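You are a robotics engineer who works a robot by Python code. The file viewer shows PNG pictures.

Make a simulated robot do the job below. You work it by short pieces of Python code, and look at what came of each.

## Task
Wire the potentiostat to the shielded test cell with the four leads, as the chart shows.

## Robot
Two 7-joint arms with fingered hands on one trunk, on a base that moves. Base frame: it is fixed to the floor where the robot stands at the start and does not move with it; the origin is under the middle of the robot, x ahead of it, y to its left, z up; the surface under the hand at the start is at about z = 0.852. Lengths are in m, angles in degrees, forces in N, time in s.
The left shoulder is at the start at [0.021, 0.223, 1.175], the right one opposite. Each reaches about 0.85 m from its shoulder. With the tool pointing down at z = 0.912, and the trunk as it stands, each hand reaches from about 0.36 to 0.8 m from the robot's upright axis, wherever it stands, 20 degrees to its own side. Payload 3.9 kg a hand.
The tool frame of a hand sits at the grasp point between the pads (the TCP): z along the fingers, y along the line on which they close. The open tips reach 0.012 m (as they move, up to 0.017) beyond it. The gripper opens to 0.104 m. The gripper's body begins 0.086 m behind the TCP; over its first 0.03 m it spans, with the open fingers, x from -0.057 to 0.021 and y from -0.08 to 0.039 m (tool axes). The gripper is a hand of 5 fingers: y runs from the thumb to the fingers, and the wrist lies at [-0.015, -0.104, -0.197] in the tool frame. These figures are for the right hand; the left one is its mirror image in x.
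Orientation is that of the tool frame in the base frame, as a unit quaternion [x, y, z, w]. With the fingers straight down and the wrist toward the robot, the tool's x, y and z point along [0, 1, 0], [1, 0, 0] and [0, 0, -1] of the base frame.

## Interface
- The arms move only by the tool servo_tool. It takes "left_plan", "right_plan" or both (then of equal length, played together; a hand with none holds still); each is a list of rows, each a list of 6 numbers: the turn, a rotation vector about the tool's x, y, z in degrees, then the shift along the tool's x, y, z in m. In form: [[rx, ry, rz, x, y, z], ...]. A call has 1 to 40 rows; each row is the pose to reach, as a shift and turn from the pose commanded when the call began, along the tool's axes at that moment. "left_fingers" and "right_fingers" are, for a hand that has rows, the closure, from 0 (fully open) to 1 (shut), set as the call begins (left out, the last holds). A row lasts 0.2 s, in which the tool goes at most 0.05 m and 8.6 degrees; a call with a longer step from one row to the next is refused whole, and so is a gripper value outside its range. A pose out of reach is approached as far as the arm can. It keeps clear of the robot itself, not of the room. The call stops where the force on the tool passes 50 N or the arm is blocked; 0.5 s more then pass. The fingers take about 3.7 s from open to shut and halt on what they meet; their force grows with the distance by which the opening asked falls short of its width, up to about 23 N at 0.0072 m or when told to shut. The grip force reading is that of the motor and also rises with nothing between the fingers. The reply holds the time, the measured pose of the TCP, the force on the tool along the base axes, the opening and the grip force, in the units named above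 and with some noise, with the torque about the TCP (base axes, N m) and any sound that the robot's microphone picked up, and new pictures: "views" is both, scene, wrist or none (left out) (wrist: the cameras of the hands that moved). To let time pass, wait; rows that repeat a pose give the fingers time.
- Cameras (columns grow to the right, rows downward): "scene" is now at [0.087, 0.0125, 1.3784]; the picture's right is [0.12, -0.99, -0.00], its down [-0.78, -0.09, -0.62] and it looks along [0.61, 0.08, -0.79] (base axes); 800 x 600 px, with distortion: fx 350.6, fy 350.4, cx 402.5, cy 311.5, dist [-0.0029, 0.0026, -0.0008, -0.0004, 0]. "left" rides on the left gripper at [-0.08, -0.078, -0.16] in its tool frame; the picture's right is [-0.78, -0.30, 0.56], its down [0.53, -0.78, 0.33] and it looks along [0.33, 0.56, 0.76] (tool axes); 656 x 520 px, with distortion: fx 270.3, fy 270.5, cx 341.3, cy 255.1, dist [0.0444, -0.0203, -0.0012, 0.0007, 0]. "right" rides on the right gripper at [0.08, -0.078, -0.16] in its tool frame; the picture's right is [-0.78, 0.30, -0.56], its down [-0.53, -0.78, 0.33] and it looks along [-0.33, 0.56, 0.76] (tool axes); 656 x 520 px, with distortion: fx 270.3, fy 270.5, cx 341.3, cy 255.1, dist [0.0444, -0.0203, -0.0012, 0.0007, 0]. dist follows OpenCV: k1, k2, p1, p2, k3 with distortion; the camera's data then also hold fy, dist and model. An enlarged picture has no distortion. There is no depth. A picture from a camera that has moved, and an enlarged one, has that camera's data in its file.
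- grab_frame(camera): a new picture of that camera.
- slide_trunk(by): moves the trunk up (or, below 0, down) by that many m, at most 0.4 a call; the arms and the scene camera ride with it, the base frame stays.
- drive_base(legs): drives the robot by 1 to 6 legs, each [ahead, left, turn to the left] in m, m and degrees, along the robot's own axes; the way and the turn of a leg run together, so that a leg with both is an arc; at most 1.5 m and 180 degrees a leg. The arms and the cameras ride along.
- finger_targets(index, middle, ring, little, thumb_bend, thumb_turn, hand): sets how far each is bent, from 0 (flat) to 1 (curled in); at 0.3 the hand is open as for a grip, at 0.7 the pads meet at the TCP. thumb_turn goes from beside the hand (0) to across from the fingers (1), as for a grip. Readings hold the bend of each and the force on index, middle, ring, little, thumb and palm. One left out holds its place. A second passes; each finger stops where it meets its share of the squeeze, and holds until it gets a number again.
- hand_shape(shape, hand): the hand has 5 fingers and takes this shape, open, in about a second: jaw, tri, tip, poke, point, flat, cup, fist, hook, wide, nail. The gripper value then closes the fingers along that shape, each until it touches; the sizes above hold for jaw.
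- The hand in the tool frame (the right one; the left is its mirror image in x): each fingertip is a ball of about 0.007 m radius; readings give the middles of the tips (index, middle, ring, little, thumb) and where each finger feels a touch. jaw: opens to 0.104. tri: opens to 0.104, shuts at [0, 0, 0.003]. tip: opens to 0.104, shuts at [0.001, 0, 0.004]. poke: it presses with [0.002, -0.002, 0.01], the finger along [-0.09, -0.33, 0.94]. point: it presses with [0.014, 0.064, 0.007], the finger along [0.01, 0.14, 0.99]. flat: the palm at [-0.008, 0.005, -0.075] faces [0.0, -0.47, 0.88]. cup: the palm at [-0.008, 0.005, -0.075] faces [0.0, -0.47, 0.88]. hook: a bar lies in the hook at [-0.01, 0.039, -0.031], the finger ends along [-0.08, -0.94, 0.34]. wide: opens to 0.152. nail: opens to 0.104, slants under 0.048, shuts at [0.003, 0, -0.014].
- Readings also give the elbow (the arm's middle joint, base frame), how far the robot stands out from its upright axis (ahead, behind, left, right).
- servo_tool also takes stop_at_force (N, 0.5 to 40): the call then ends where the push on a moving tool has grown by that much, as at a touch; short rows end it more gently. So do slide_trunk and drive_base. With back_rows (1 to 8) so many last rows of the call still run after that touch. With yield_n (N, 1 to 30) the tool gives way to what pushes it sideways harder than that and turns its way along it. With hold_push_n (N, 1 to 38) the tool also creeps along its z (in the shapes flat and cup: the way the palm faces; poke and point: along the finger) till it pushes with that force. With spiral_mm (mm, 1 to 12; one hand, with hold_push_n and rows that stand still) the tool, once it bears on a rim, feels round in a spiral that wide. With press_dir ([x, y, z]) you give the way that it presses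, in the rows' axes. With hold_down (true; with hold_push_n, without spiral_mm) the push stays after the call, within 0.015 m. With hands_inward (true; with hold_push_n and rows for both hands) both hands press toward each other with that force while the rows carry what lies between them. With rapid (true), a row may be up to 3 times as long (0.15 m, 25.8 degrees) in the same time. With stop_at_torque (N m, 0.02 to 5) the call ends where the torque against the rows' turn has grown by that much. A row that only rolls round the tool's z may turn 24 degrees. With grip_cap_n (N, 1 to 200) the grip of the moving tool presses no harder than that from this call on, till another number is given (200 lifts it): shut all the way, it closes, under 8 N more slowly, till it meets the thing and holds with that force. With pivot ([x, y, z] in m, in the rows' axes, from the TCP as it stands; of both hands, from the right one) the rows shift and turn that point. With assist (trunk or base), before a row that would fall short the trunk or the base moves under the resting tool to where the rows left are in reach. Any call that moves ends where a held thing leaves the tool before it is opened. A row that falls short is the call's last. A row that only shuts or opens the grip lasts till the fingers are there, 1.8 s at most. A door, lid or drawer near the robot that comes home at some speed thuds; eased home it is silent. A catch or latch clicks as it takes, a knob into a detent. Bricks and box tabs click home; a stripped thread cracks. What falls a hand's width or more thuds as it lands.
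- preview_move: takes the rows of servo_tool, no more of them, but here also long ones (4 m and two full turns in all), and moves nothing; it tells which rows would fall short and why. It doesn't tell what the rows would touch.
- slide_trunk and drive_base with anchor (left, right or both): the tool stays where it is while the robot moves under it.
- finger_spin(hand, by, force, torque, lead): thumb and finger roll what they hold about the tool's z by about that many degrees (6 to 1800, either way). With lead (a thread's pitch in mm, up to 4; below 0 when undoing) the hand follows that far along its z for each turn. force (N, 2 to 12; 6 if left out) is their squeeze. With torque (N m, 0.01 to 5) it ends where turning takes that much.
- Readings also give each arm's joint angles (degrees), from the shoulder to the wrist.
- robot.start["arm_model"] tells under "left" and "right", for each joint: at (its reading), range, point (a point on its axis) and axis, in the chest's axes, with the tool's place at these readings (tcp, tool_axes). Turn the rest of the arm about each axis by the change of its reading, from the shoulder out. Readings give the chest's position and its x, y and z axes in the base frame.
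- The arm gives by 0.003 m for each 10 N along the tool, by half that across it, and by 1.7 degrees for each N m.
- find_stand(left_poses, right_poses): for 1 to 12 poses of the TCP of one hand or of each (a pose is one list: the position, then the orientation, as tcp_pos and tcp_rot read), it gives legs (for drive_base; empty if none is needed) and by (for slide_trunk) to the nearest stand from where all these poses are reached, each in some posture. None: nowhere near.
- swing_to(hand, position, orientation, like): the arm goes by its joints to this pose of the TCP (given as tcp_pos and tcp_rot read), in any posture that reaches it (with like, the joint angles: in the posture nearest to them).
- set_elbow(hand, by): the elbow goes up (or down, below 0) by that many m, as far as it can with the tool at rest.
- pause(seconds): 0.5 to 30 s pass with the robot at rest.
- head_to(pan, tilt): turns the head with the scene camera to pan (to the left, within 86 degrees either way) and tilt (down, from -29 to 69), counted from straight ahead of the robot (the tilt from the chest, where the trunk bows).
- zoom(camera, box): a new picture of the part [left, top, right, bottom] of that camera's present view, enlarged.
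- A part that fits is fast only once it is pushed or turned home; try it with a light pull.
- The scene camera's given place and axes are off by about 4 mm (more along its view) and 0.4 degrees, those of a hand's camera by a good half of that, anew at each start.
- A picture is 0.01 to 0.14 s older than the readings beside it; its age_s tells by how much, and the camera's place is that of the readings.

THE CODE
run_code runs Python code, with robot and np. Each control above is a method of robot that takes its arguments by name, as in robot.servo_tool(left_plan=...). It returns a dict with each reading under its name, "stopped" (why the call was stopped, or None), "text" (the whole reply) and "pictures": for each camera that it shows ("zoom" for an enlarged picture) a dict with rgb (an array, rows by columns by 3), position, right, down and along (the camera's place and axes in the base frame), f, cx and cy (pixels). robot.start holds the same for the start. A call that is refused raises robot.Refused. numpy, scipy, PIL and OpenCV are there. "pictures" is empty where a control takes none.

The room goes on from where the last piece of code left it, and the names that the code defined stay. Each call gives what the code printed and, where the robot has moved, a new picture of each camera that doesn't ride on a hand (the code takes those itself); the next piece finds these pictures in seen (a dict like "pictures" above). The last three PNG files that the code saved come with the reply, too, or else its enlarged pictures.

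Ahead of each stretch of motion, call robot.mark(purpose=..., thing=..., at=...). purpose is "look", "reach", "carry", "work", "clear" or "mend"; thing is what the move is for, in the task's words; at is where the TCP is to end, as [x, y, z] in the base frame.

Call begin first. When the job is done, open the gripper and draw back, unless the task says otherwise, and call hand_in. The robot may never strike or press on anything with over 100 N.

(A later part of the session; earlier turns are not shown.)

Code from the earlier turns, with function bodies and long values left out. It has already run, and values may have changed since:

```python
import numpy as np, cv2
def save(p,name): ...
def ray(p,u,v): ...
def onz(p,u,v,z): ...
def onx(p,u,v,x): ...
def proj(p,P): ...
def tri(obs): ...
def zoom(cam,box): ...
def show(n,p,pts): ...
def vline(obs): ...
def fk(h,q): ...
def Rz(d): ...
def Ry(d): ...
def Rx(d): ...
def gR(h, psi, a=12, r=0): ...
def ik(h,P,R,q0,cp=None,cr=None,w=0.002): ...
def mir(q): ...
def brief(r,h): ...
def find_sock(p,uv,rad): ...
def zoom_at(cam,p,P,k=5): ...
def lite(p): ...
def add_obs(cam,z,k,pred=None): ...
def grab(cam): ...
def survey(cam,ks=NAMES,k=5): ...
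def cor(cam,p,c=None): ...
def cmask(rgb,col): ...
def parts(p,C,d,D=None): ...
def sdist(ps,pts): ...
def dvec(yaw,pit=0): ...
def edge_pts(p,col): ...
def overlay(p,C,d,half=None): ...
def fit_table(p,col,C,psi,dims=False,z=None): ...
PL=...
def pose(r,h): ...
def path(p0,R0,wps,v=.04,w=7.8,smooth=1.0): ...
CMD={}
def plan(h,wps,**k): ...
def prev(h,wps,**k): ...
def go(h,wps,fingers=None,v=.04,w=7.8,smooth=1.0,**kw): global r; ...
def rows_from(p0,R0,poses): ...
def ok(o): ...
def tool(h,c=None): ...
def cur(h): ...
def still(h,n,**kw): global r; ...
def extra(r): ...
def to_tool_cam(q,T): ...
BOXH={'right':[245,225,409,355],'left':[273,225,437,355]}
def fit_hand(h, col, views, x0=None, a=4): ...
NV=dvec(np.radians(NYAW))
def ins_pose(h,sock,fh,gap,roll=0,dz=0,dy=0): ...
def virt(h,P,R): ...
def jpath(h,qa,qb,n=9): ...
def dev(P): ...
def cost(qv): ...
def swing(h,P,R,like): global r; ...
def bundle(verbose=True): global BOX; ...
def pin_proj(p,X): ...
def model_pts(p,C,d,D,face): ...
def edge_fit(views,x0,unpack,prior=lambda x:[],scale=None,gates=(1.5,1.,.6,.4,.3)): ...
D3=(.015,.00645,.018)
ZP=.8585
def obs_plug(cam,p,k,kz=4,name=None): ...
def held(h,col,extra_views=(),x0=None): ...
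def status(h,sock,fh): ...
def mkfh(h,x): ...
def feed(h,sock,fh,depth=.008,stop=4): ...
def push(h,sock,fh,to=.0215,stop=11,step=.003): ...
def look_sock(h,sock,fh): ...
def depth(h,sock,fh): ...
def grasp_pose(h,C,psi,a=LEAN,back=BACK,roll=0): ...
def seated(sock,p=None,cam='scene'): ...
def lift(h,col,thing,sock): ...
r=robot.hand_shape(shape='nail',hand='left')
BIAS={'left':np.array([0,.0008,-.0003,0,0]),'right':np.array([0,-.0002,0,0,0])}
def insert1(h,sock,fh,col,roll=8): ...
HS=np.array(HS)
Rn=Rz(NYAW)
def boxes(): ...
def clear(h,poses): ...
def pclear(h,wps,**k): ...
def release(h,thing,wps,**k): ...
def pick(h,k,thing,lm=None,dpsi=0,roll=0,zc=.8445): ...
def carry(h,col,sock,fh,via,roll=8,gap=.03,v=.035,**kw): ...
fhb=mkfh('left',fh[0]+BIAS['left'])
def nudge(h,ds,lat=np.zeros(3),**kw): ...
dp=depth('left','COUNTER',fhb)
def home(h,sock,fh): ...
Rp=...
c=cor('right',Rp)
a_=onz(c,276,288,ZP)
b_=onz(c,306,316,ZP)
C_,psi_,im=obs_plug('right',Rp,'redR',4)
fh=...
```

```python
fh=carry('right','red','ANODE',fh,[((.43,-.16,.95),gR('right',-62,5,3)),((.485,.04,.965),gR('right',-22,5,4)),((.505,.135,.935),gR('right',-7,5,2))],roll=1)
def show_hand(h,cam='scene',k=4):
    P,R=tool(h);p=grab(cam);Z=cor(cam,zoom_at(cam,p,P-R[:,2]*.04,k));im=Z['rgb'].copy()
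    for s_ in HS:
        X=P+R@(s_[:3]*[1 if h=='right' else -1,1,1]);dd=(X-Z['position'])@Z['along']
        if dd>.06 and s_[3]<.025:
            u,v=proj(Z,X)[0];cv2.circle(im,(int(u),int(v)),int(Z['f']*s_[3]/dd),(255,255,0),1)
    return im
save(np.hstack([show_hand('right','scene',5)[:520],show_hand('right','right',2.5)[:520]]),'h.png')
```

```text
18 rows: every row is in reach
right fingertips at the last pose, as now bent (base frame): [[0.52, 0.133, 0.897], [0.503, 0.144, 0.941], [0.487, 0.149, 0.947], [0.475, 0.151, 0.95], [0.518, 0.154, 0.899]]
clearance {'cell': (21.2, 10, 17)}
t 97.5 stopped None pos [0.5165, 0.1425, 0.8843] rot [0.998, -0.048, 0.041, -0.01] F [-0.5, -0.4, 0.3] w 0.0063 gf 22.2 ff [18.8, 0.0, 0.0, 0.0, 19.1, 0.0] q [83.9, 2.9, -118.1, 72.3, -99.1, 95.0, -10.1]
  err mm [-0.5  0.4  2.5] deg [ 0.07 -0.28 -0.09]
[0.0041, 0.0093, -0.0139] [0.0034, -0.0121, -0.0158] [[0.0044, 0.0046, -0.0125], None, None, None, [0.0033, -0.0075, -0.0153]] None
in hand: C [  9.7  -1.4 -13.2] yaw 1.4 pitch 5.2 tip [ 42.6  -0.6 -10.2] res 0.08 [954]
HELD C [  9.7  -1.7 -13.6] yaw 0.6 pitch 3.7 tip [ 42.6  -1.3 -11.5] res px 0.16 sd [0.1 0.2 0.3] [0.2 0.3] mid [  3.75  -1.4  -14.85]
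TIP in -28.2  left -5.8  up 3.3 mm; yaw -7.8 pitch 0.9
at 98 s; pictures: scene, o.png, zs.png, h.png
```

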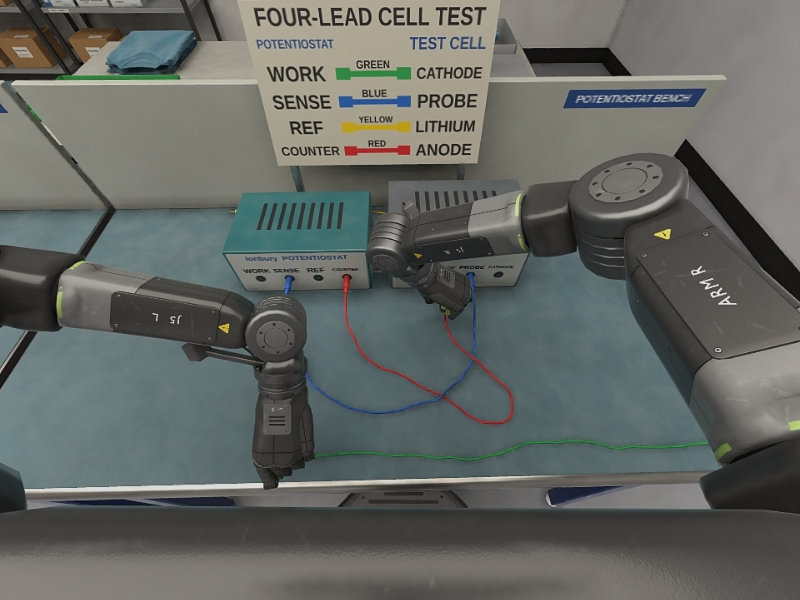

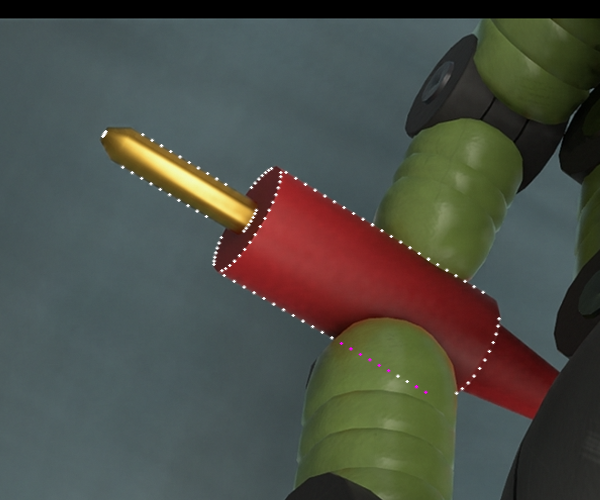

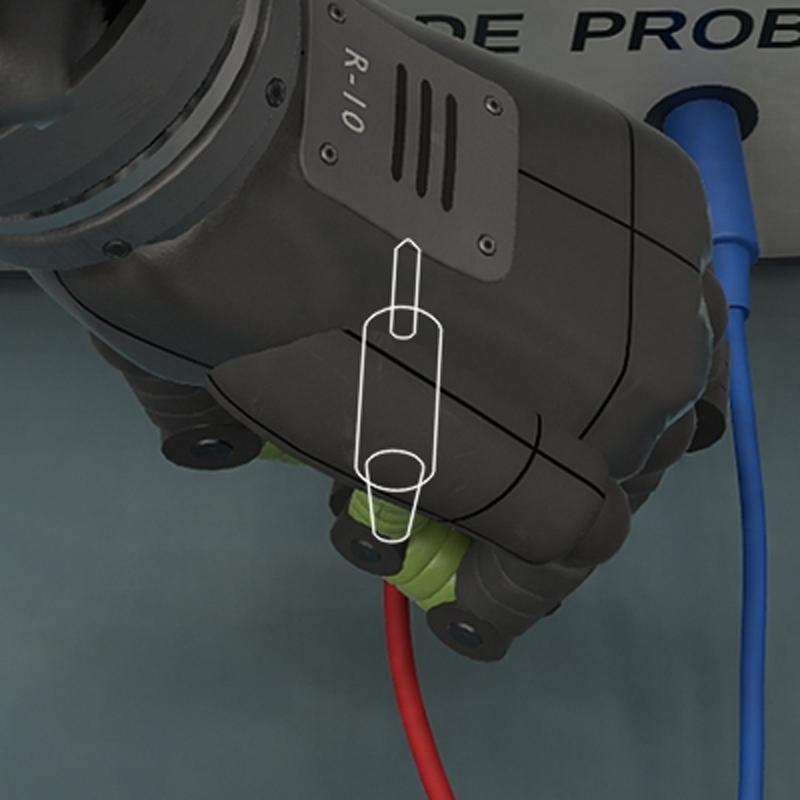

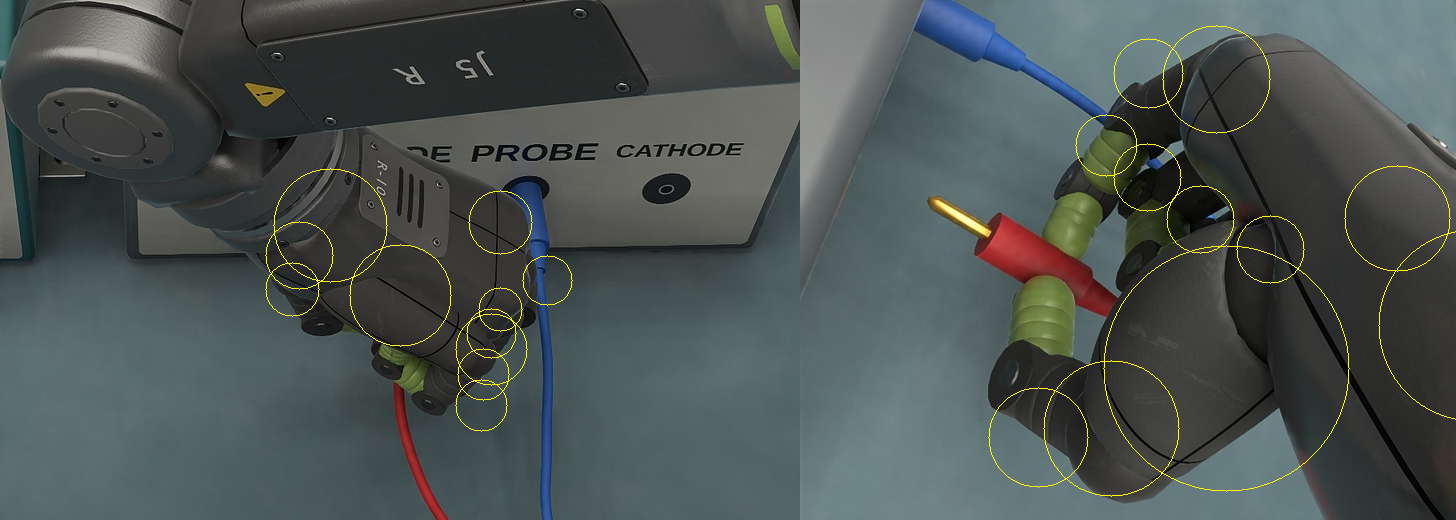

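```python
def lineup(h,sock,fh,col,roll):
    Pi,Ri=ins_pose(h,sock,fh,.005,roll);CMD[h]=None
    print('home clearance',clear(h,[(Pi+NV*.025,Ri)]))
    a=zoom(h,BOXH[h])
    robot.mark(purpose='work',thing=col+' plug into '+sock,at=[float(a) for a in Pi+NV*.023])
    go(h,[(Pi,Ri)],v=.011,smooth=.6);depth(h,sock,fh);print(r[h+'_fingertips'][0],r[h+'_fingertips'][4])
    b=zoom(h,BOXH[h]);v=to_tool_cam(cor(h,b),tool(h));va=dict(v,rgb=a['rgb']);f0=mkfh(h,fh[0]-BIAS[h])
    save(cv2.resize(np.hstack([overlay(va,f0[1],f0[2],170),overlay(v,f0[1],f0[2],170)]),None,fx=2,fy=2,interpolation=cv2.INTER_CUBIC),'o.png')
def finish(h,sock,fh):
    feed(h,sock,fh);dp=depth(h,sock,fh)
    if dp>.004:return home(h,sock,fh)
    look_sock(h,sock,fh);print('NOT IN');return False
fhb=mkfh('right',fh[0]+BIAS['right'])
lineup('right','ANODE',fhb,'red',3)
```

```text
home clearance {'cell': (2.3, 16, 0)}
t 98.6 stopped None pos [0.5399, 0.143, 0.8812] rot [0.999, 0.02, 0.031, -0.026] F [-0.3, -0.4, 0.1] w 0.0063 gf 21.9 ff [19.0, 0.0, 0.0, 0.1, 19.0, 0.1] q [84.2, 3.0, -118.9, 70.0, -101.8, 91.0, -19.6]
  err mm [-0.8 -0.  -1.1] deg [-0.08  0.07 -0.  ]
  true tip mm [-4.7 -0.7 -1.8]
[0.0041, 0.0093, -0.0139] [0.0051, -0.0117, -0.0163]
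at 99 s; pictures: scene, o.png
```

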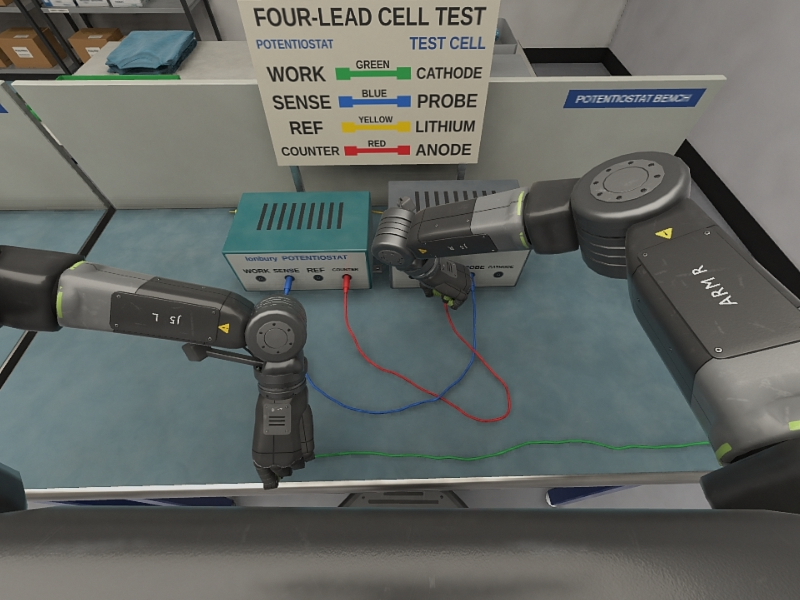

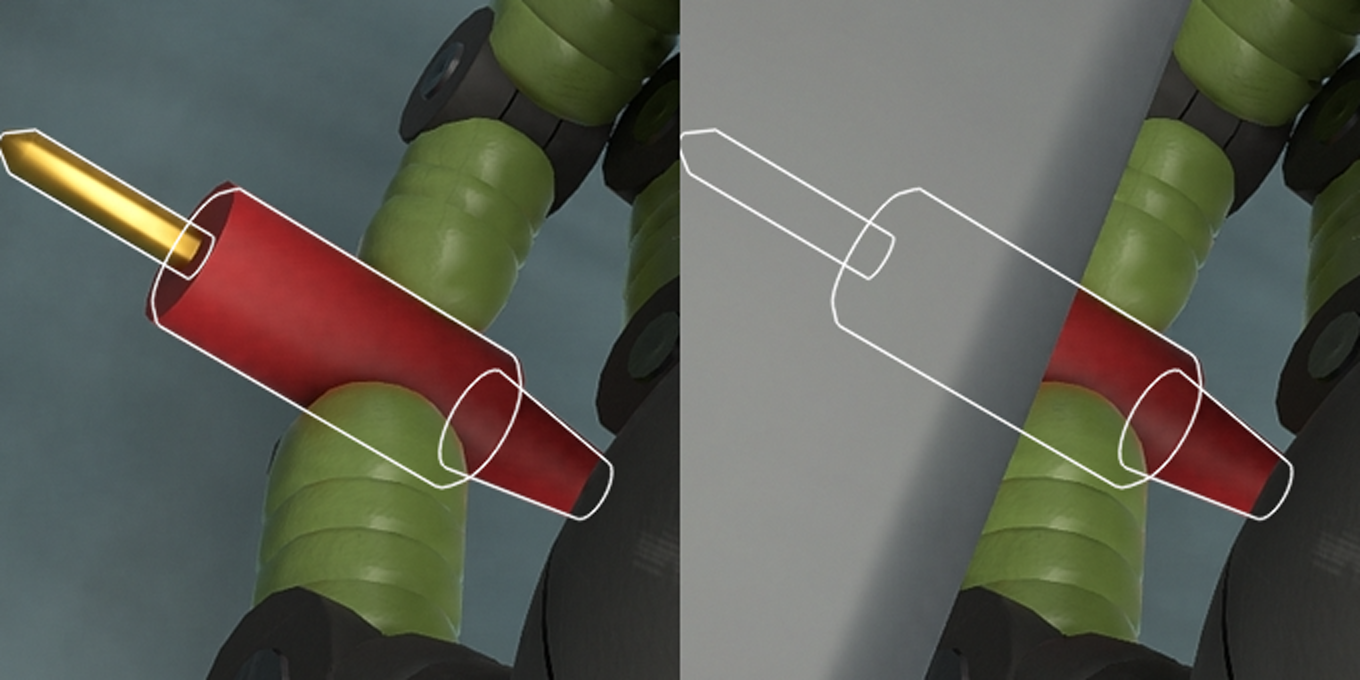

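```python
good=finish('right','ANODE',fhb)
```

```text
TIP in -5.5  left -0.5  up -2.1 mm; yaw 0.0 pitch -0.1
t 100.3 stopped None pos [0.5509, 0.1446, 0.8828] rot [0.999, 0.021, 0.031, -0.026] F [-3.6, 0.4, 0.3] w 0.0064 gf 21.4 ff [20.1, 0.0, 0.0, 0.0, 20.5, 0.0] q [83.9, 1.9, -118.7, 66.1, -101.7, 90.7, -22.3]
  meanF None tool [0.553  0.1454 0.8835]
  * right_touch [[0.0031, 0.0051, -0.0129], None, None, None, [0.0036, -0.0068, -0.0148]]
TIP in 7.3  left 2.0  up 1.1 mm; yaw 0.1 pitch -0.1
  true tip mm [7.5 1.8 1.4]
TIP in 7.3  left 2.0  up 1.1 mm; yaw 0.1 pitch -0.1
  true tip mm [7.5 1.8 1.4]
t 101.8 stopped None pos [0.5649, 0.1446, 0.8831] rot [0.999, 0.02, 0.03, -0.025] F [-13.9, -1.6, 2.1] w 0.0067 gf 22.2 ff [21.3, 0.1, 0.0, 0.1, 20.2, 0.1] q [83.3, 0.4, -118.6, 61.0, -101.5, 90.2, -25.8]
  meanF None tool [0.5657 0.1452 0.8841]
  * right_touch [[0.0042, 0.0048, -0.0137], None, None, None, [0.0029, -0.0063, -0.0149]]
  * heard snap
[0.0041, 0.0093, -0.0139] [0.0025, -0.012, -0.0165] [0.01, -0.24, -0.03]
  true tip mm [19.5  1.4  2. ]
t 102.6 stopped None pos [0.562, 0.1448, 0.8833] rot [0.999, 0.02, 0.033, -0.025] F [2.2, 0.4, 0.4] w 0.0067 gf 22.3 ff [20.4, 0.0, 0.0, 0.1, 20.9, 0.0] q [83.7, 1.1, -118.6, 63.2, -101.8, 90.3, -24.3]
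  meanF None tool [0.5641 0.1437 0.8839]
  * right_touch [[0.0028, 0.0046, -0.0129], None, None, None, [0.0044, -0.0085, -0.0152]]
[0.0041, 0.0093, -0.0139] [0.0038, -0.0125, -0.0155] [-0.02, -0.02, -0.01]
  true tip mm [18.5  0.2  1.5]
HOLDS True
at 103 s; pictures: scene, zs.png
```

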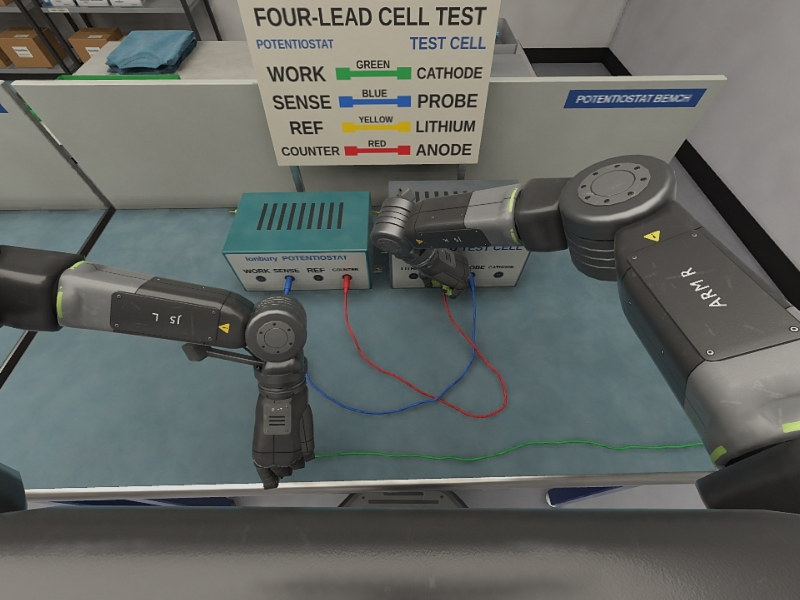

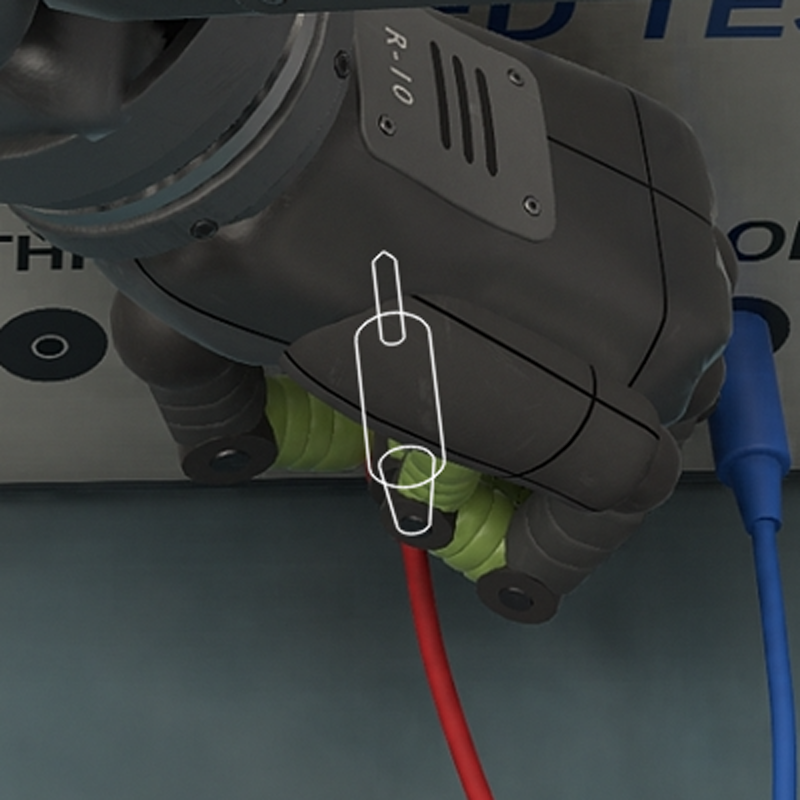

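```python
release('right','red plug in ANODE',[((.49,.07,.965),gR('right',-20,5,4)),((.30,-.15,.96),gR('right',-90,5,0))])
save(seated('ANODE'),'zs.png')
BACK=.0062
pick('left','greenL','green lead, left plug','greenL',zc=.844)
if .007<r['left_grip_width']<.013:fh=lift('left','green','green lead, plug to WORK','WORK')
save(seated('ANODE'),'zs.png')
```

```text
16 rows: every row is in reach
right fingertips at the last pose, as now bent (base frame): [[0.288, -0.153, 0.972], [0.299, -0.136, 1.016], [0.301, -0.119, 1.021], [0.303, -0.107, 1.025], [0.309, -0.153, 0.974]]
clearance {'cell': (4.8, 16, 0)}
t 104.1 stopped None pos [0.5621, 0.144, 0.8827] rot [0.999, 0.019, 0.03, -0.025] F [0.2, -0.2, 0.1] w 0.0249 gf 0.1 ff [0.0, 0.0, 0.1, 0.0, 0.0, 0.0] q [83.6, 1.2, -118.6, 63.3, -101.7, 90.4, -24.2]
  meanF [0.95, 0.22, 0.44] tool [0.5619 0.145  0.8824]
t 108.7 stopped None pos [0.2979, -0.1533, 0.9607] rot [0.707, -0.706, 0.033, 0.029] F [-0.5, 0.1, 0.1] w 0.024 gf 0.2 ff [0.1, 0.1, 0.1, 0.1, 0.0, 0.1] q [93.5, 69.9, -117.1, 113.6, -76.7, 97.7, 43.9]
  err mm [-2.1 -3.3  0.7] deg [-0.02 -0.32  0.1 ]
left greenL [0.2318 0.4163 0.8585] 92.2 0.32
t 110.0 stopped None pos [0.2312, 0.4059, 0.8459] rot [0.719, -0.694, -0.032, -0.03] F [0.3, 0.1, -0.1] w 0.0238 gf 0.0 ff [0.0, 0.1, 0.1, 0.0, 0.0, 0.1] q [73.2, 39.8, -118.5, 116.2, -83.1, 72.6, 75.9]
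  err mm [ 0.  -2.4 -0.6] deg [ 0.02  0.07 -0.15]
t 110.7 stopped None pos [0.2294, 0.4053, 0.8442] rot [0.719, -0.694, -0.032, -0.03] F [-0.2, 0.1, 5.1] w 0.0245 gf 0.0 ff [3.1, 0.1, 0.1, 0.0, 1.8, 0.0] q [72.9, 39.8, -118.5, 116.0, -83.3, 72.4, 75.8]
  meanF [0.38, 0.51, 4.38] tool [0.2306 0.4071 0.8435]
  * left_touch [[-0.0035, 0.017, -0.0072], None, None, None, [0.002, -0.0229, -0.0077]]
t 112.4 stopped None pos [0.2291, 0.4056, 0.8442] rot [0.718, -0.694, -0.032, -0.03] F [-1.0, 0.3, 3.6] w 0.009 gf 5.0 ff [6.2, 0.1, 0.1, 0.1, 4.3, 0.0] q [72.9, 39.8, -118.5, 116.1, -83.3, 72.4, 75.8]
  meanF [-0.35, -0.29, 2.55] tool [0.2303 0.4074 0.8436]
  * left_touch [[-0.0042, 0.0081, -0.0107], None, None, None, [-0.002, -0.0077, -0.0135]]
[[-0.0034, 0.0097, -0.0144], [0.008, -0.0027, -0.053], [0.0243, -0.0074, -0.0604], [0.036, -0.0085, -0.0672], [-0.002, -0.0128, -0.0149]]
t 113.8 stopped None pos [0.2313, 0.4062, 0.8741] rot [0.718, -0.694, -0.031, -0.031] F [-1.4, 0.6, -0.2] w 0.0062 gf 22.1 ff [19.1, 0.1, 0.0, 0.1, 18.4, 0.0] q [76.0, 41.6, -117.0, 119.9, -81.1, 74.7, 77.5]
  err mm [ 1.  -1.2  0.5] deg [ 0.01 -0.1  -0.18]
in hand: C [ -9.   -0.8 -10.1] yaw 2.8 pitch 18.6 tip [-40.3   0.7   0.4] res 0.17 [1106]
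HELD C [ -9.7  -2.1 -12.4] yaw -0.7 pitch 11.7 tip [-42.   -2.5  -5.7] res px 0.56 sd [0.2 0.2 0.4] [0.3 0.5] mid [ -2.95  -1.55 -14.9 ]
at 114 s; pictures: scene, zr.png, o.png, zs.png
```

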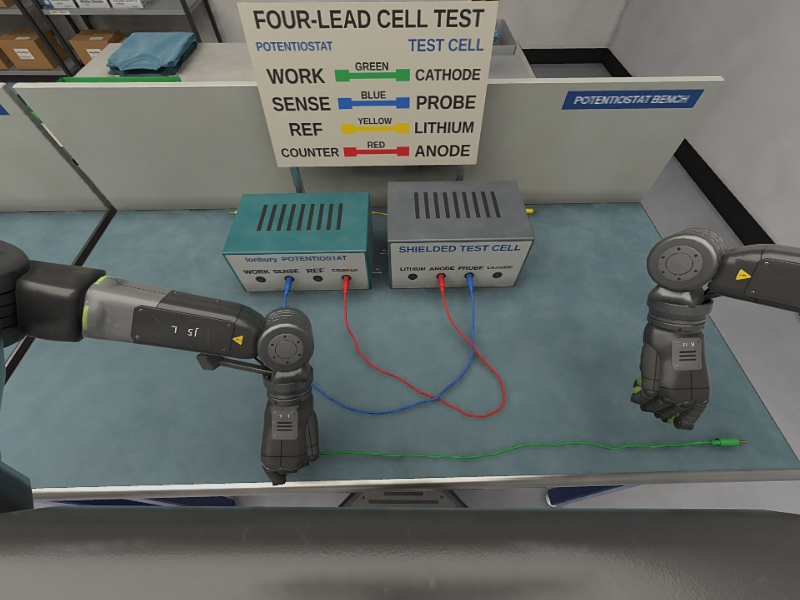

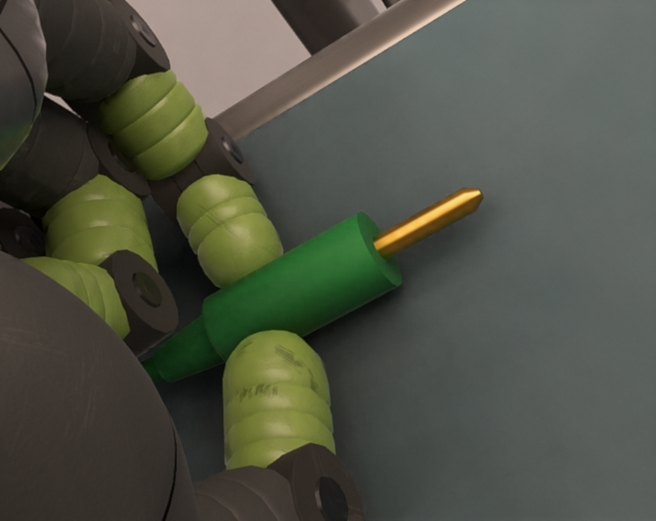

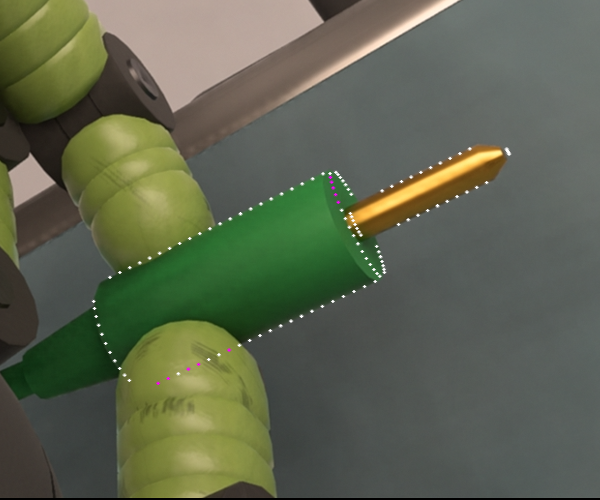

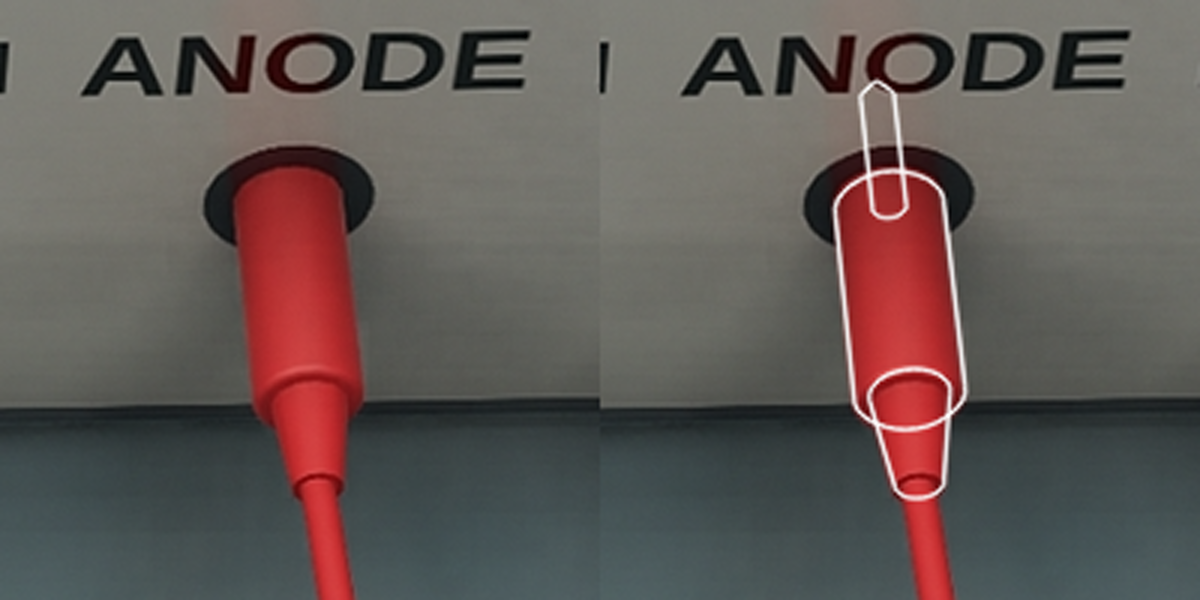

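```python
def held(h,col,starts=(1,5,9)):
    T=tool(h);sg=1 if h=='right' else -1;mid=np.array(r[h+'_fingertips'])[[0,4]].mean(0)
    z=cor(h,zoom_at(h,grab(h),T[0]+T[1]@(mid+[sg*.014,-.002,0]),6))
    x0=fit_hand(h,col,[z])[0]
    un=lambda x:(x[:3],dvec(x[3],x[4])*[sg,1,1],D3)
    def prior(x):
        C,d,_=un(x);at=C+d*((mid-C)@d);return [(at[1]-mid[1])*1000/1.,(at[2]-mid[2]-.001)*1000/1.5]
    vs=[to_tool_cam(z,T)];best=None;cp=vs[0]['position']
    for pt in starts:
        dp=pt-np.degrees(x0[4]);xx=np.array(x0)+np.radians([0,0,0,dp*.5,dp]);xx[:3]=cp+(xx[:3]-cp)*(-.013-cp[2])/(xx[2]-cp[2])
        o=edge_fit(vs,xx,un,prior,scale=[.001]*3+[.03]*2,gates=(1.,.6,.4,.3));print('   start',pt,np.degrees(o[0][3:]).round(1),round(o[2],2))
        if best is None or o[2]<best[2]:best=o
    x,sd,e,ims=best;C,d,_=un(x);tip=C+d*.033
    print('HELD C',(C*1000).round(1),'yaw %.1f pitch %.1f'%tuple(np.degrees(x[3:])),'tip',(tip*1000).round(1),'res px',round(e,2),'mid',mid*1000)
    save(np.hstack(ims),'o.png');return x,C,d,tip
fh=held('left','green')
fh=carry('left','green','WORK',fh,[((.32,.46,.96),gR('left',65,5,2)),((.45,.52,.94),gR('left',20,5,6))],roll=8)
```

```text
in hand: C [ -9.   -0.8 -10. ] yaw 2.9 pitch 18.8 tip [-40.2   0.7   0.6] res 0.18 [1112]
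   start 1 [-3.8  5.5] 0.23
   start 5 [-3.8  5.5] 0.22
   start 9 [-3.8  5.5] 0.24
HELD C [ -9.6  -2.  -12.4] yaw -3.8 pitch 5.5 tip [-42.4  -4.2  -9.2] res px 0.22 mid [ -2.95  -1.55 -14.9 ]
14 rows: every row is in reach
left fingertips at the last pose, as now bent (base frame): [[0.508, 0.534, 0.896], [0.492, 0.527, 0.94], [0.475, 0.523, 0.946], [0.463, 0.523, 0.95], [0.507, 0.513, 0.901]]
clearance {}
t 117.1 stopped None pos [0.5051, 0.5221, 0.8814] rot [-0.051, 0.995, -0.068, 0.046] F [0.5, -0.5, 0.3] w 0.0058 gf 22.2 ff [19.8, 0.0, 0.0, 0.0, 19.4, 0.1] q [88.1, 40.2, -121.5, 94.4, -111.8, 82.0, -20.5]
  err mm [ 0.4 -2.  -1.6] deg [ 0.1   0.04 -0.01]
[-0.004, 0.0091, -0.0138] [-0.0019, -0.0122, -0.016] [[-0.0026, 0.0046, -0.0129], None, None, None, [-0.002, -0.0072, -0.0138]] None
in hand: C [ -8.4  -1.  -10.2] yaw 3.9 pitch 18.3 tip [-39.7   1.1   0.1] res 0.18 [1082]
   start 1 [-3.   5.4] 0.22
   start 5 [-3.   5.4] 0.23
   start 9 [-3.   5.4] 0.22
HELD C [ -9.8  -2.2 -12.6] yaw -3.0 pitch 5.4 tip [-42.6  -3.9  -9.5] res px 0.22 mid [ -2.95  -1.55 -14.9 ]
TIP in -29.3  left -1.6  up -1.1 mm; yaw 0.8 pitch 0.0
at 117 s; pictures: scene, o.png, zs.png
```

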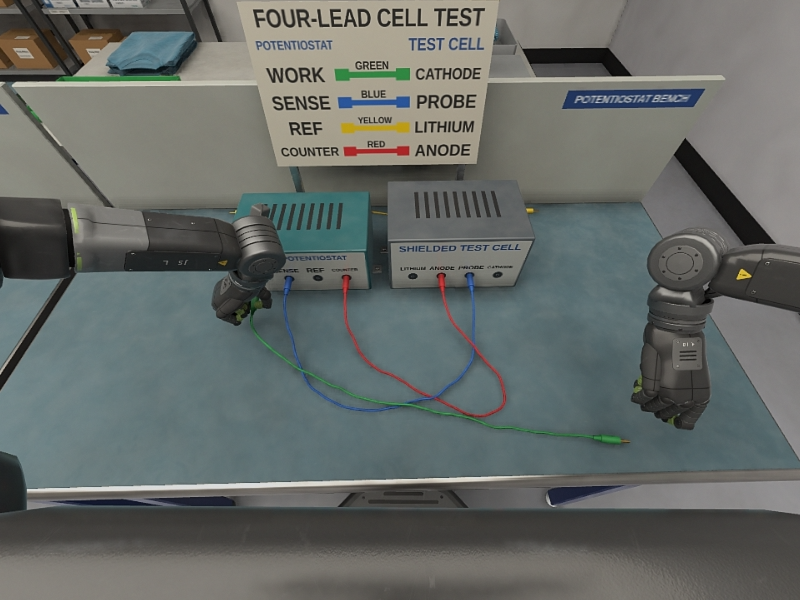

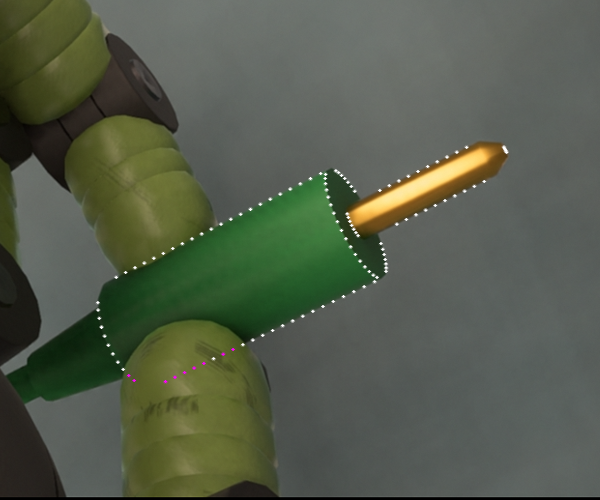

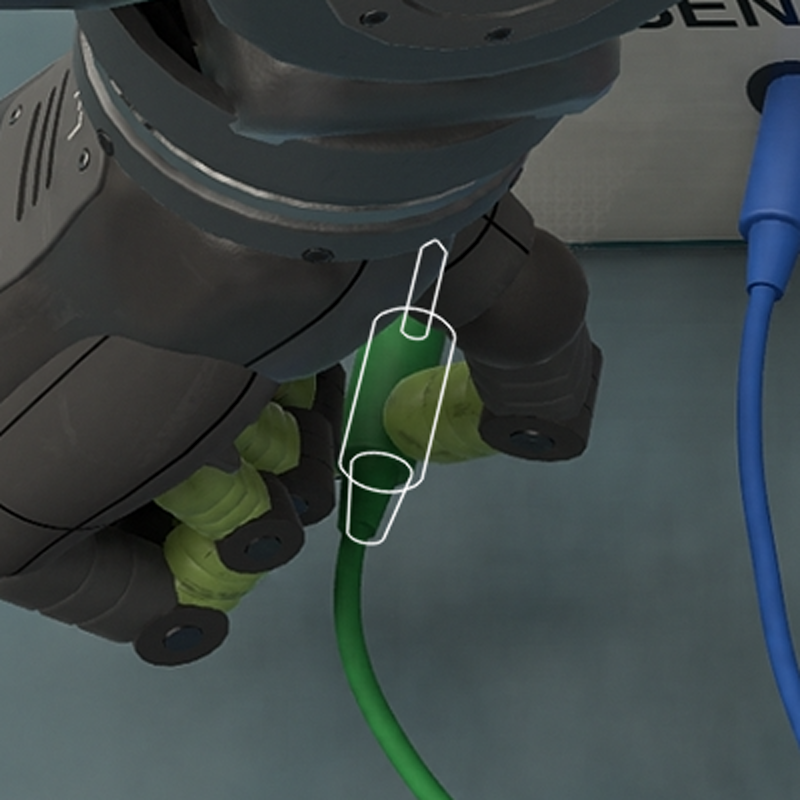

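```python
BIAS['left']=np.array([0,.0009,.0002,0,0])
fhb=mkfh('left',fh[0]+BIAS['left'])
lineup('left','WORK',fhb,'green',8)
good=finish('left','WORK',fhb)
```

```text
home clearance {'pot': (6.1, 16, 0)}
t 118.4 stopped None pos [0.5297, 0.5241, 0.8846] rot [-0.045, 0.995, -0.073, 0.046] F [0.5, 0.5, -0.3] w 0.0058 gf 21.8 ff [19.9, 0.1, 0.1, 0.0, 19.4, 0.0] q [87.9, 38.5, -120.5, 88.9, -110.5, 80.9, -25.2]
  err mm [ 0.1 -0.2  1.5] deg [-0.47  0.02  0.07]
  true tip mm [-4.2  0.9  1.5]
[-0.004, 0.0091, -0.0138] [-0.0019, -0.0122, -0.016]
TIP in -4.2  left 0.9  up 1.5 mm; yaw -0.1 pitch -0.1
t 120.1 stopped None pos [0.5417, 0.5242, 0.8826] rot [-0.043, 0.996, -0.071, 0.045] F [-3.3, 0.0, 1.0] w 0.0058 gf 21.7 ff [20.2, 0.1, 0.1, 0.0, 20.1, 0.0] q [87.3, 37.1, -120.0, 85.5, -109.9, 80.3, -27.2]
  meanF None tool [0.5417 0.5241 0.8823]
  * left_touch [[-0.0028, 0.0051, -0.0132], None, None, None, [-0.003, -0.0084, -0.0141]]
TIP in 7.1  left -0.6  up -0.8 mm; yaw -0.2 pitch -0.1
  true tip mm [ 7.4 -0.6 -1.4]
TIP in 7.1  left -0.6  up -0.8 mm; yaw -0.2 pitch -0.1
  true tip mm [ 7.4 -0.6 -1.4]
t 121.6 stopped None pos [0.552, 0.5239, 0.8835] rot [-0.046, 0.995, -0.071, 0.044] F [-14.8, -1.4, 1.3] w 0.0058 gf 22.0 ff [19.9, 0.1, 0.0, 0.1, 20.0, 0.0] q [86.8, 35.4, -119.4, 81.4, -108.8, 80.1, -29.7]
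  meanF None tool [0.5534 0.5261 0.8838]
  * left_touch [[-0.0032, 0.0048, -0.0126], None, None, None, [-0.0018, -0.007, -0.0136]]
  * heard snap
[-0.004, 0.0091, -0.0138] [-0.0008, -0.0129, -0.0149] [0.02, -0.21, -0.01]
  true tip mm [18.4  0.8 -0. ]
t 123.0 stopped None pos [0.5499, 0.524, 0.8829] rot [-0.043, 0.995, -0.072, 0.047] F [4.2, -2.8, -1.4] w 0.0057 gf 22.0 ff [20.3, 0.0, 0.1, 0.0, 21.2, 0.0] q [87.2, 36.5, -119.5, 83.7, -109.6, 80.2, -28.5]
  meanF None tool [0.5505 0.5256 0.8847]
  * left_touch [[-0.0019, 0.0039, -0.0115], None, None, None, [-0.0029, -0.0084, -0.0147]]
[-0.004, 0.0091, -0.0138] [-0.0031, -0.013, -0.0152] [0.0, 0.07, -0.05]
  true tip mm [16.6  0.2  1.4]
HOLDS True
at 123 s; pictures: scene, o.png, zs.png
```

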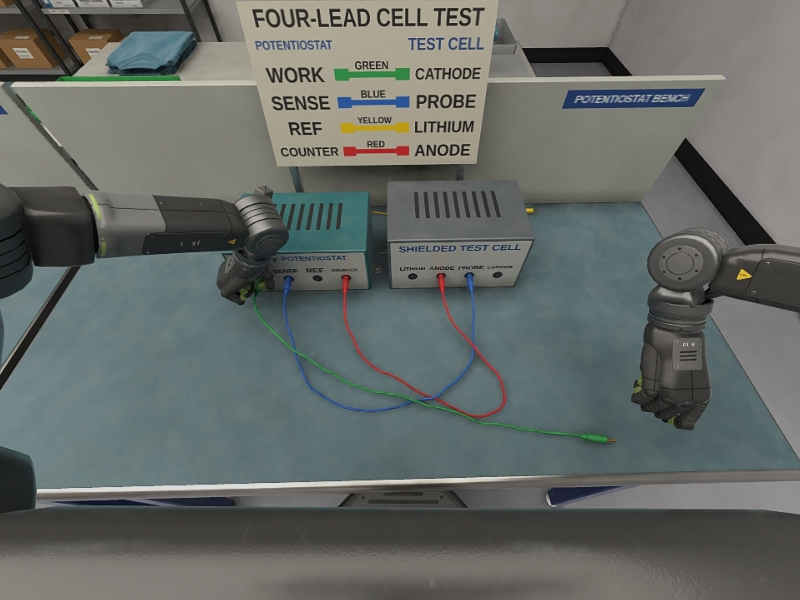

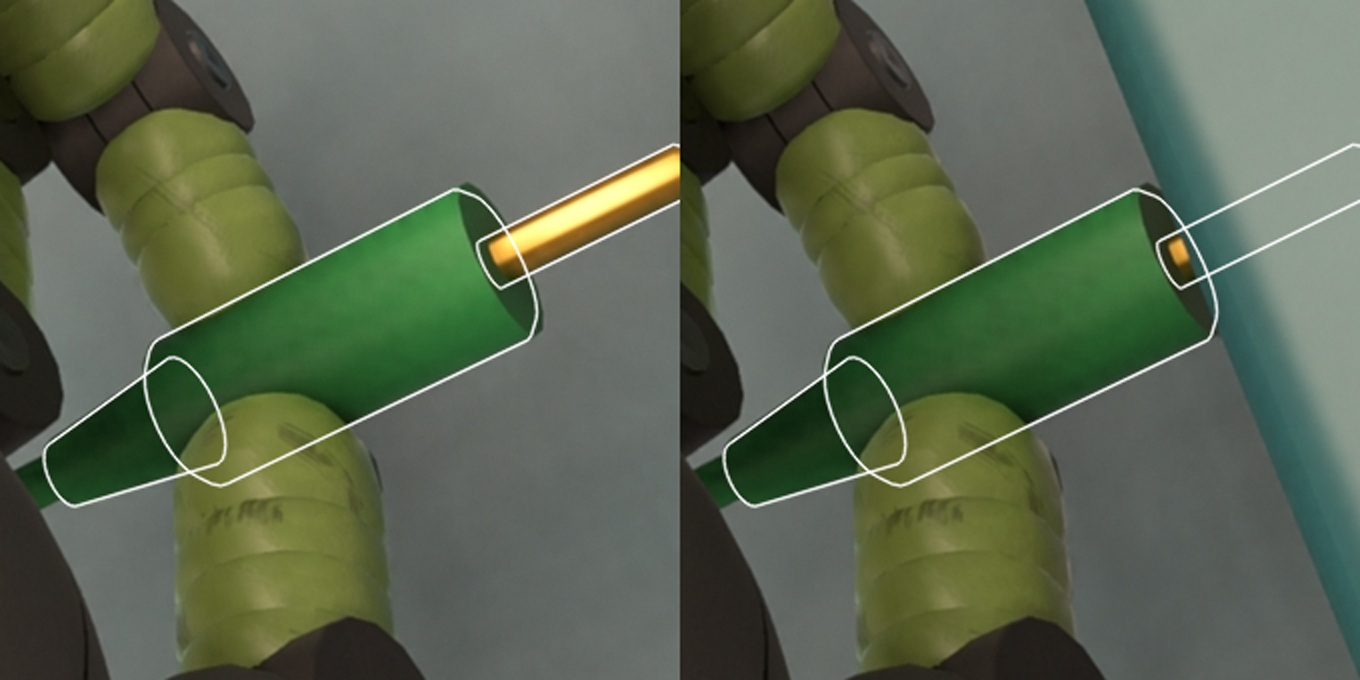

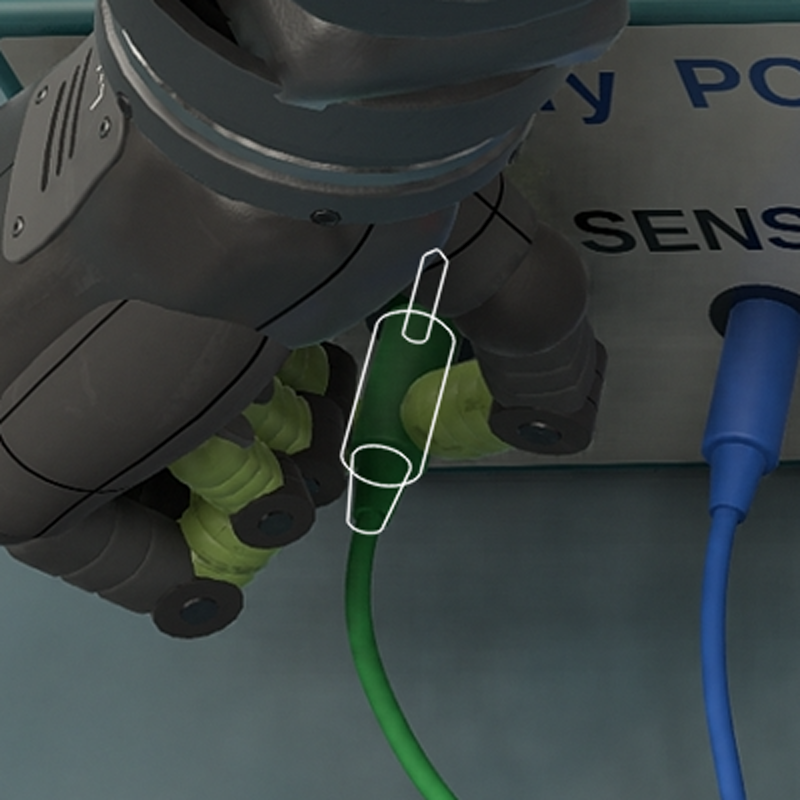

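```python
release('left','green plug in WORK',[((.49,.56,1.04),gR('left',-25,5,0))])
Sp=grab('scene');c=cor('scene',Sp);a_=onz(c,615,441,ZP);b_=onz(c,598,438,ZP);PL['greenR']=(b_,np.degrees(np.arctan2(*(a_-b_)[[1,0]])));print(PL['greenR'])
C_,psi_,im=obs_plug('scene',Sp,'greenR',6);assert np.linalg.norm(C_-b_)<.006;PL['greenR']=(C_,psi_)
BACK=.007
Pg,Rg=grasp_pose('right',C_,psi_);wps=[(Pg+[0,0,.06],Rg)];CMD['right']=None
assert ok(prev('right',wps))
robot.mark(purpose='reach',thing='green lead, right plug',at=[float(a) for a in Pg])
go('right',wps,v=.03)
pick('right','greenR','green lead, right plug',zc=.8448)
if .007<r['right_grip_width']<.013:fh=lift('right','green','green lead, plug to CATHODE','CATHODE')
save(seated('WORK'),'zs.png')
```

```text
8 rows: every row is in reach
left fingertips at the last pose, as now bent (base frame): [[0.495, 0.565, 1.054], [0.477, 0.562, 1.096], [0.46, 0.567, 1.103], [0.448, 0.571, 1.106], [0.485, 0.546, 1.055]]
clearance {'pot': (10.9, 16, 0)}
t 125.8 stopped None pos [0.5514, 0.5244, 0.8845] rot [-0.044, 0.995, -0.072, 0.045] F [0.6, 0.2, -0.2] w 0.0233 gf 0.0 ff [0.1, 0.0, 0.1, 0.0, 0.2, 0.0] q [87.1, 36.2, -119.4, 83.1, -109.3, 80.3, -28.8]
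  meanF [0.41, -0.41, -0.05] tool [0.5519 0.5257 0.8852]
t 127.7 stopped None pos [0.4876, 0.5585, 1.0391] rot [0.216, 0.975, -0.007, 0.044] F [-0.5, 0.2, -0.3] w 0.0233 gf 0.1 ff [0.0, 0.1, 0.0, 0.0, 0.0, 0.0] q [110.9, 56.6, -123.8, 118.5, -120.6, 89.4, -49.3]
  err mm [-2.4 -1.5 -0.9] deg [ 0.24 -0.22  0.03]
(array([ 0.2643, -0.1076,  0.8585]), np.float64(-99.90871357422701))
scene greenR [ 0.2648 -0.104   0.8585] -97.9 0.24
5 rows: every row is in reach
right fingertips at the last pose, as now bent (base frame): [[0.246, -0.094, 0.918], [0.271, -0.082, 0.951], [0.276, -0.066, 0.958], [0.279, -0.055, 0.963], [0.285, -0.098, 0.919]]
t 129.7 stopped None pos [0.2651, -0.0937, 0.9061] rot [-0.654, 0.755, -0.029, -0.033] F [-0.3, -0.4, -0.1] w 0.024 gf 0.0 ff [0.1, 0.1, 0.0, 0.1, 0.1, 0.0] q [84.3, 64.6, -118.1, 116.9, -77.3, 84.4, 58.0]
  err mm [0.1 1.4 1.3] deg [-0.04 -0.03 -0.27]
right greenR [ 0.2655 -0.1042  0.8585] -97.8 0.41
t 131.1 stopped None pos [0.2648, -0.0943, 0.845] rot [-0.655, 0.754, -0.029, -0.033] F [-0.3, -1.6, 1.8] w 0.0241 gf 0.1 ff [0.8, 0.0, 0.0, 0.0, 1.2, 0.0] q [77.9, 59.4, -121.5, 109.6, -80.5, 76.4, 55.0]
  err mm [-0.9  1.  -2.3] deg [-0.04 -0.02 -0.24]
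t 131.9 stopped None pos [0.2647, -0.0943, 0.8441] rot [-0.655, 0.754, -0.028, -0.034] F [-1.4, -1.3, 3.1] w 0.0236 gf 0.1 ff [2.4, 0.0, 0.0, 0.1, 1.6, 0.1] q [77.8, 59.3, -121.3, 109.5, -80.4, 76.6, 55.1]
  meanF [-0.27, -0.77, 3.16] tool [ 0.2651 -0.0941  0.8455]
  * right_touch [[0.0043, 0.017, -0.0062], None, None, None, [-0.002, -0.0225, -0.0071]]
t 133.6 stopped None pos [0.2662, -0.0928, 0.8448] rot [-0.655, 0.754, -0.028, -0.034] F [0.0, 0.5, 2.1] w 0.0086 gf 5.0 ff [6.4, 0.0, 0.0, 0.0, 4.7, 0.1] q [77.7, 59.2, -121.3, 109.5, -80.4, 76.5, 55.2]
  meanF [0.13, 0.43, 2.2] tool [ 0.2647 -0.0933  0.8451]
  * right_touch [[0.0039, 0.0064, -0.0114], None, None, None, [0.0029, -0.0085, -0.0141]]
[[0.0041, 0.01, -0.0143], [-0.0092, -0.0039, -0.055], [-0.0244, -0.0072, -0.0618], [-0.036, -0.0068, -0.0666], [0.0023, -0.0131, -0.0145]]
t 134.9 stopped None pos [0.266, -0.0932, 0.8747] rot [-0.655, 0.754, -0.028, -0.033] F [-0.3, 0.0, -1.1] w 0.0059 gf 21.7 ff [18.9, 0.1, 0.1, 0.0, 18.4, 0.0] q [81.0, 61.9, -120.0, 113.3, -79.3, 80.2, 56.5]
  err mm [ 1.3  0.1 -0.4] deg [ 0.08 -0.   -0.  ]
in hand: C [ 10.5  -1.  -10.4] yaw 1.1 pitch 13.4 tip [42.6 -0.4 -2.8] res 0.06 [1005]
   start 1 [-2.6  5.6] 0.24
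   start 5 [-2.6  5.6] 0.22
   start 9 [-2.6  5.6] 0.25
HELD C [ 11.2  -2.7 -13.7] yaw -2.6 pitch 5.6 tip [ 44.   -4.2 -10.4] res px 0.22 mid [  3.15  -1.3  -14.6 ]
at 135 s; pictures: scene, zr.png, o.png, zs.png
```

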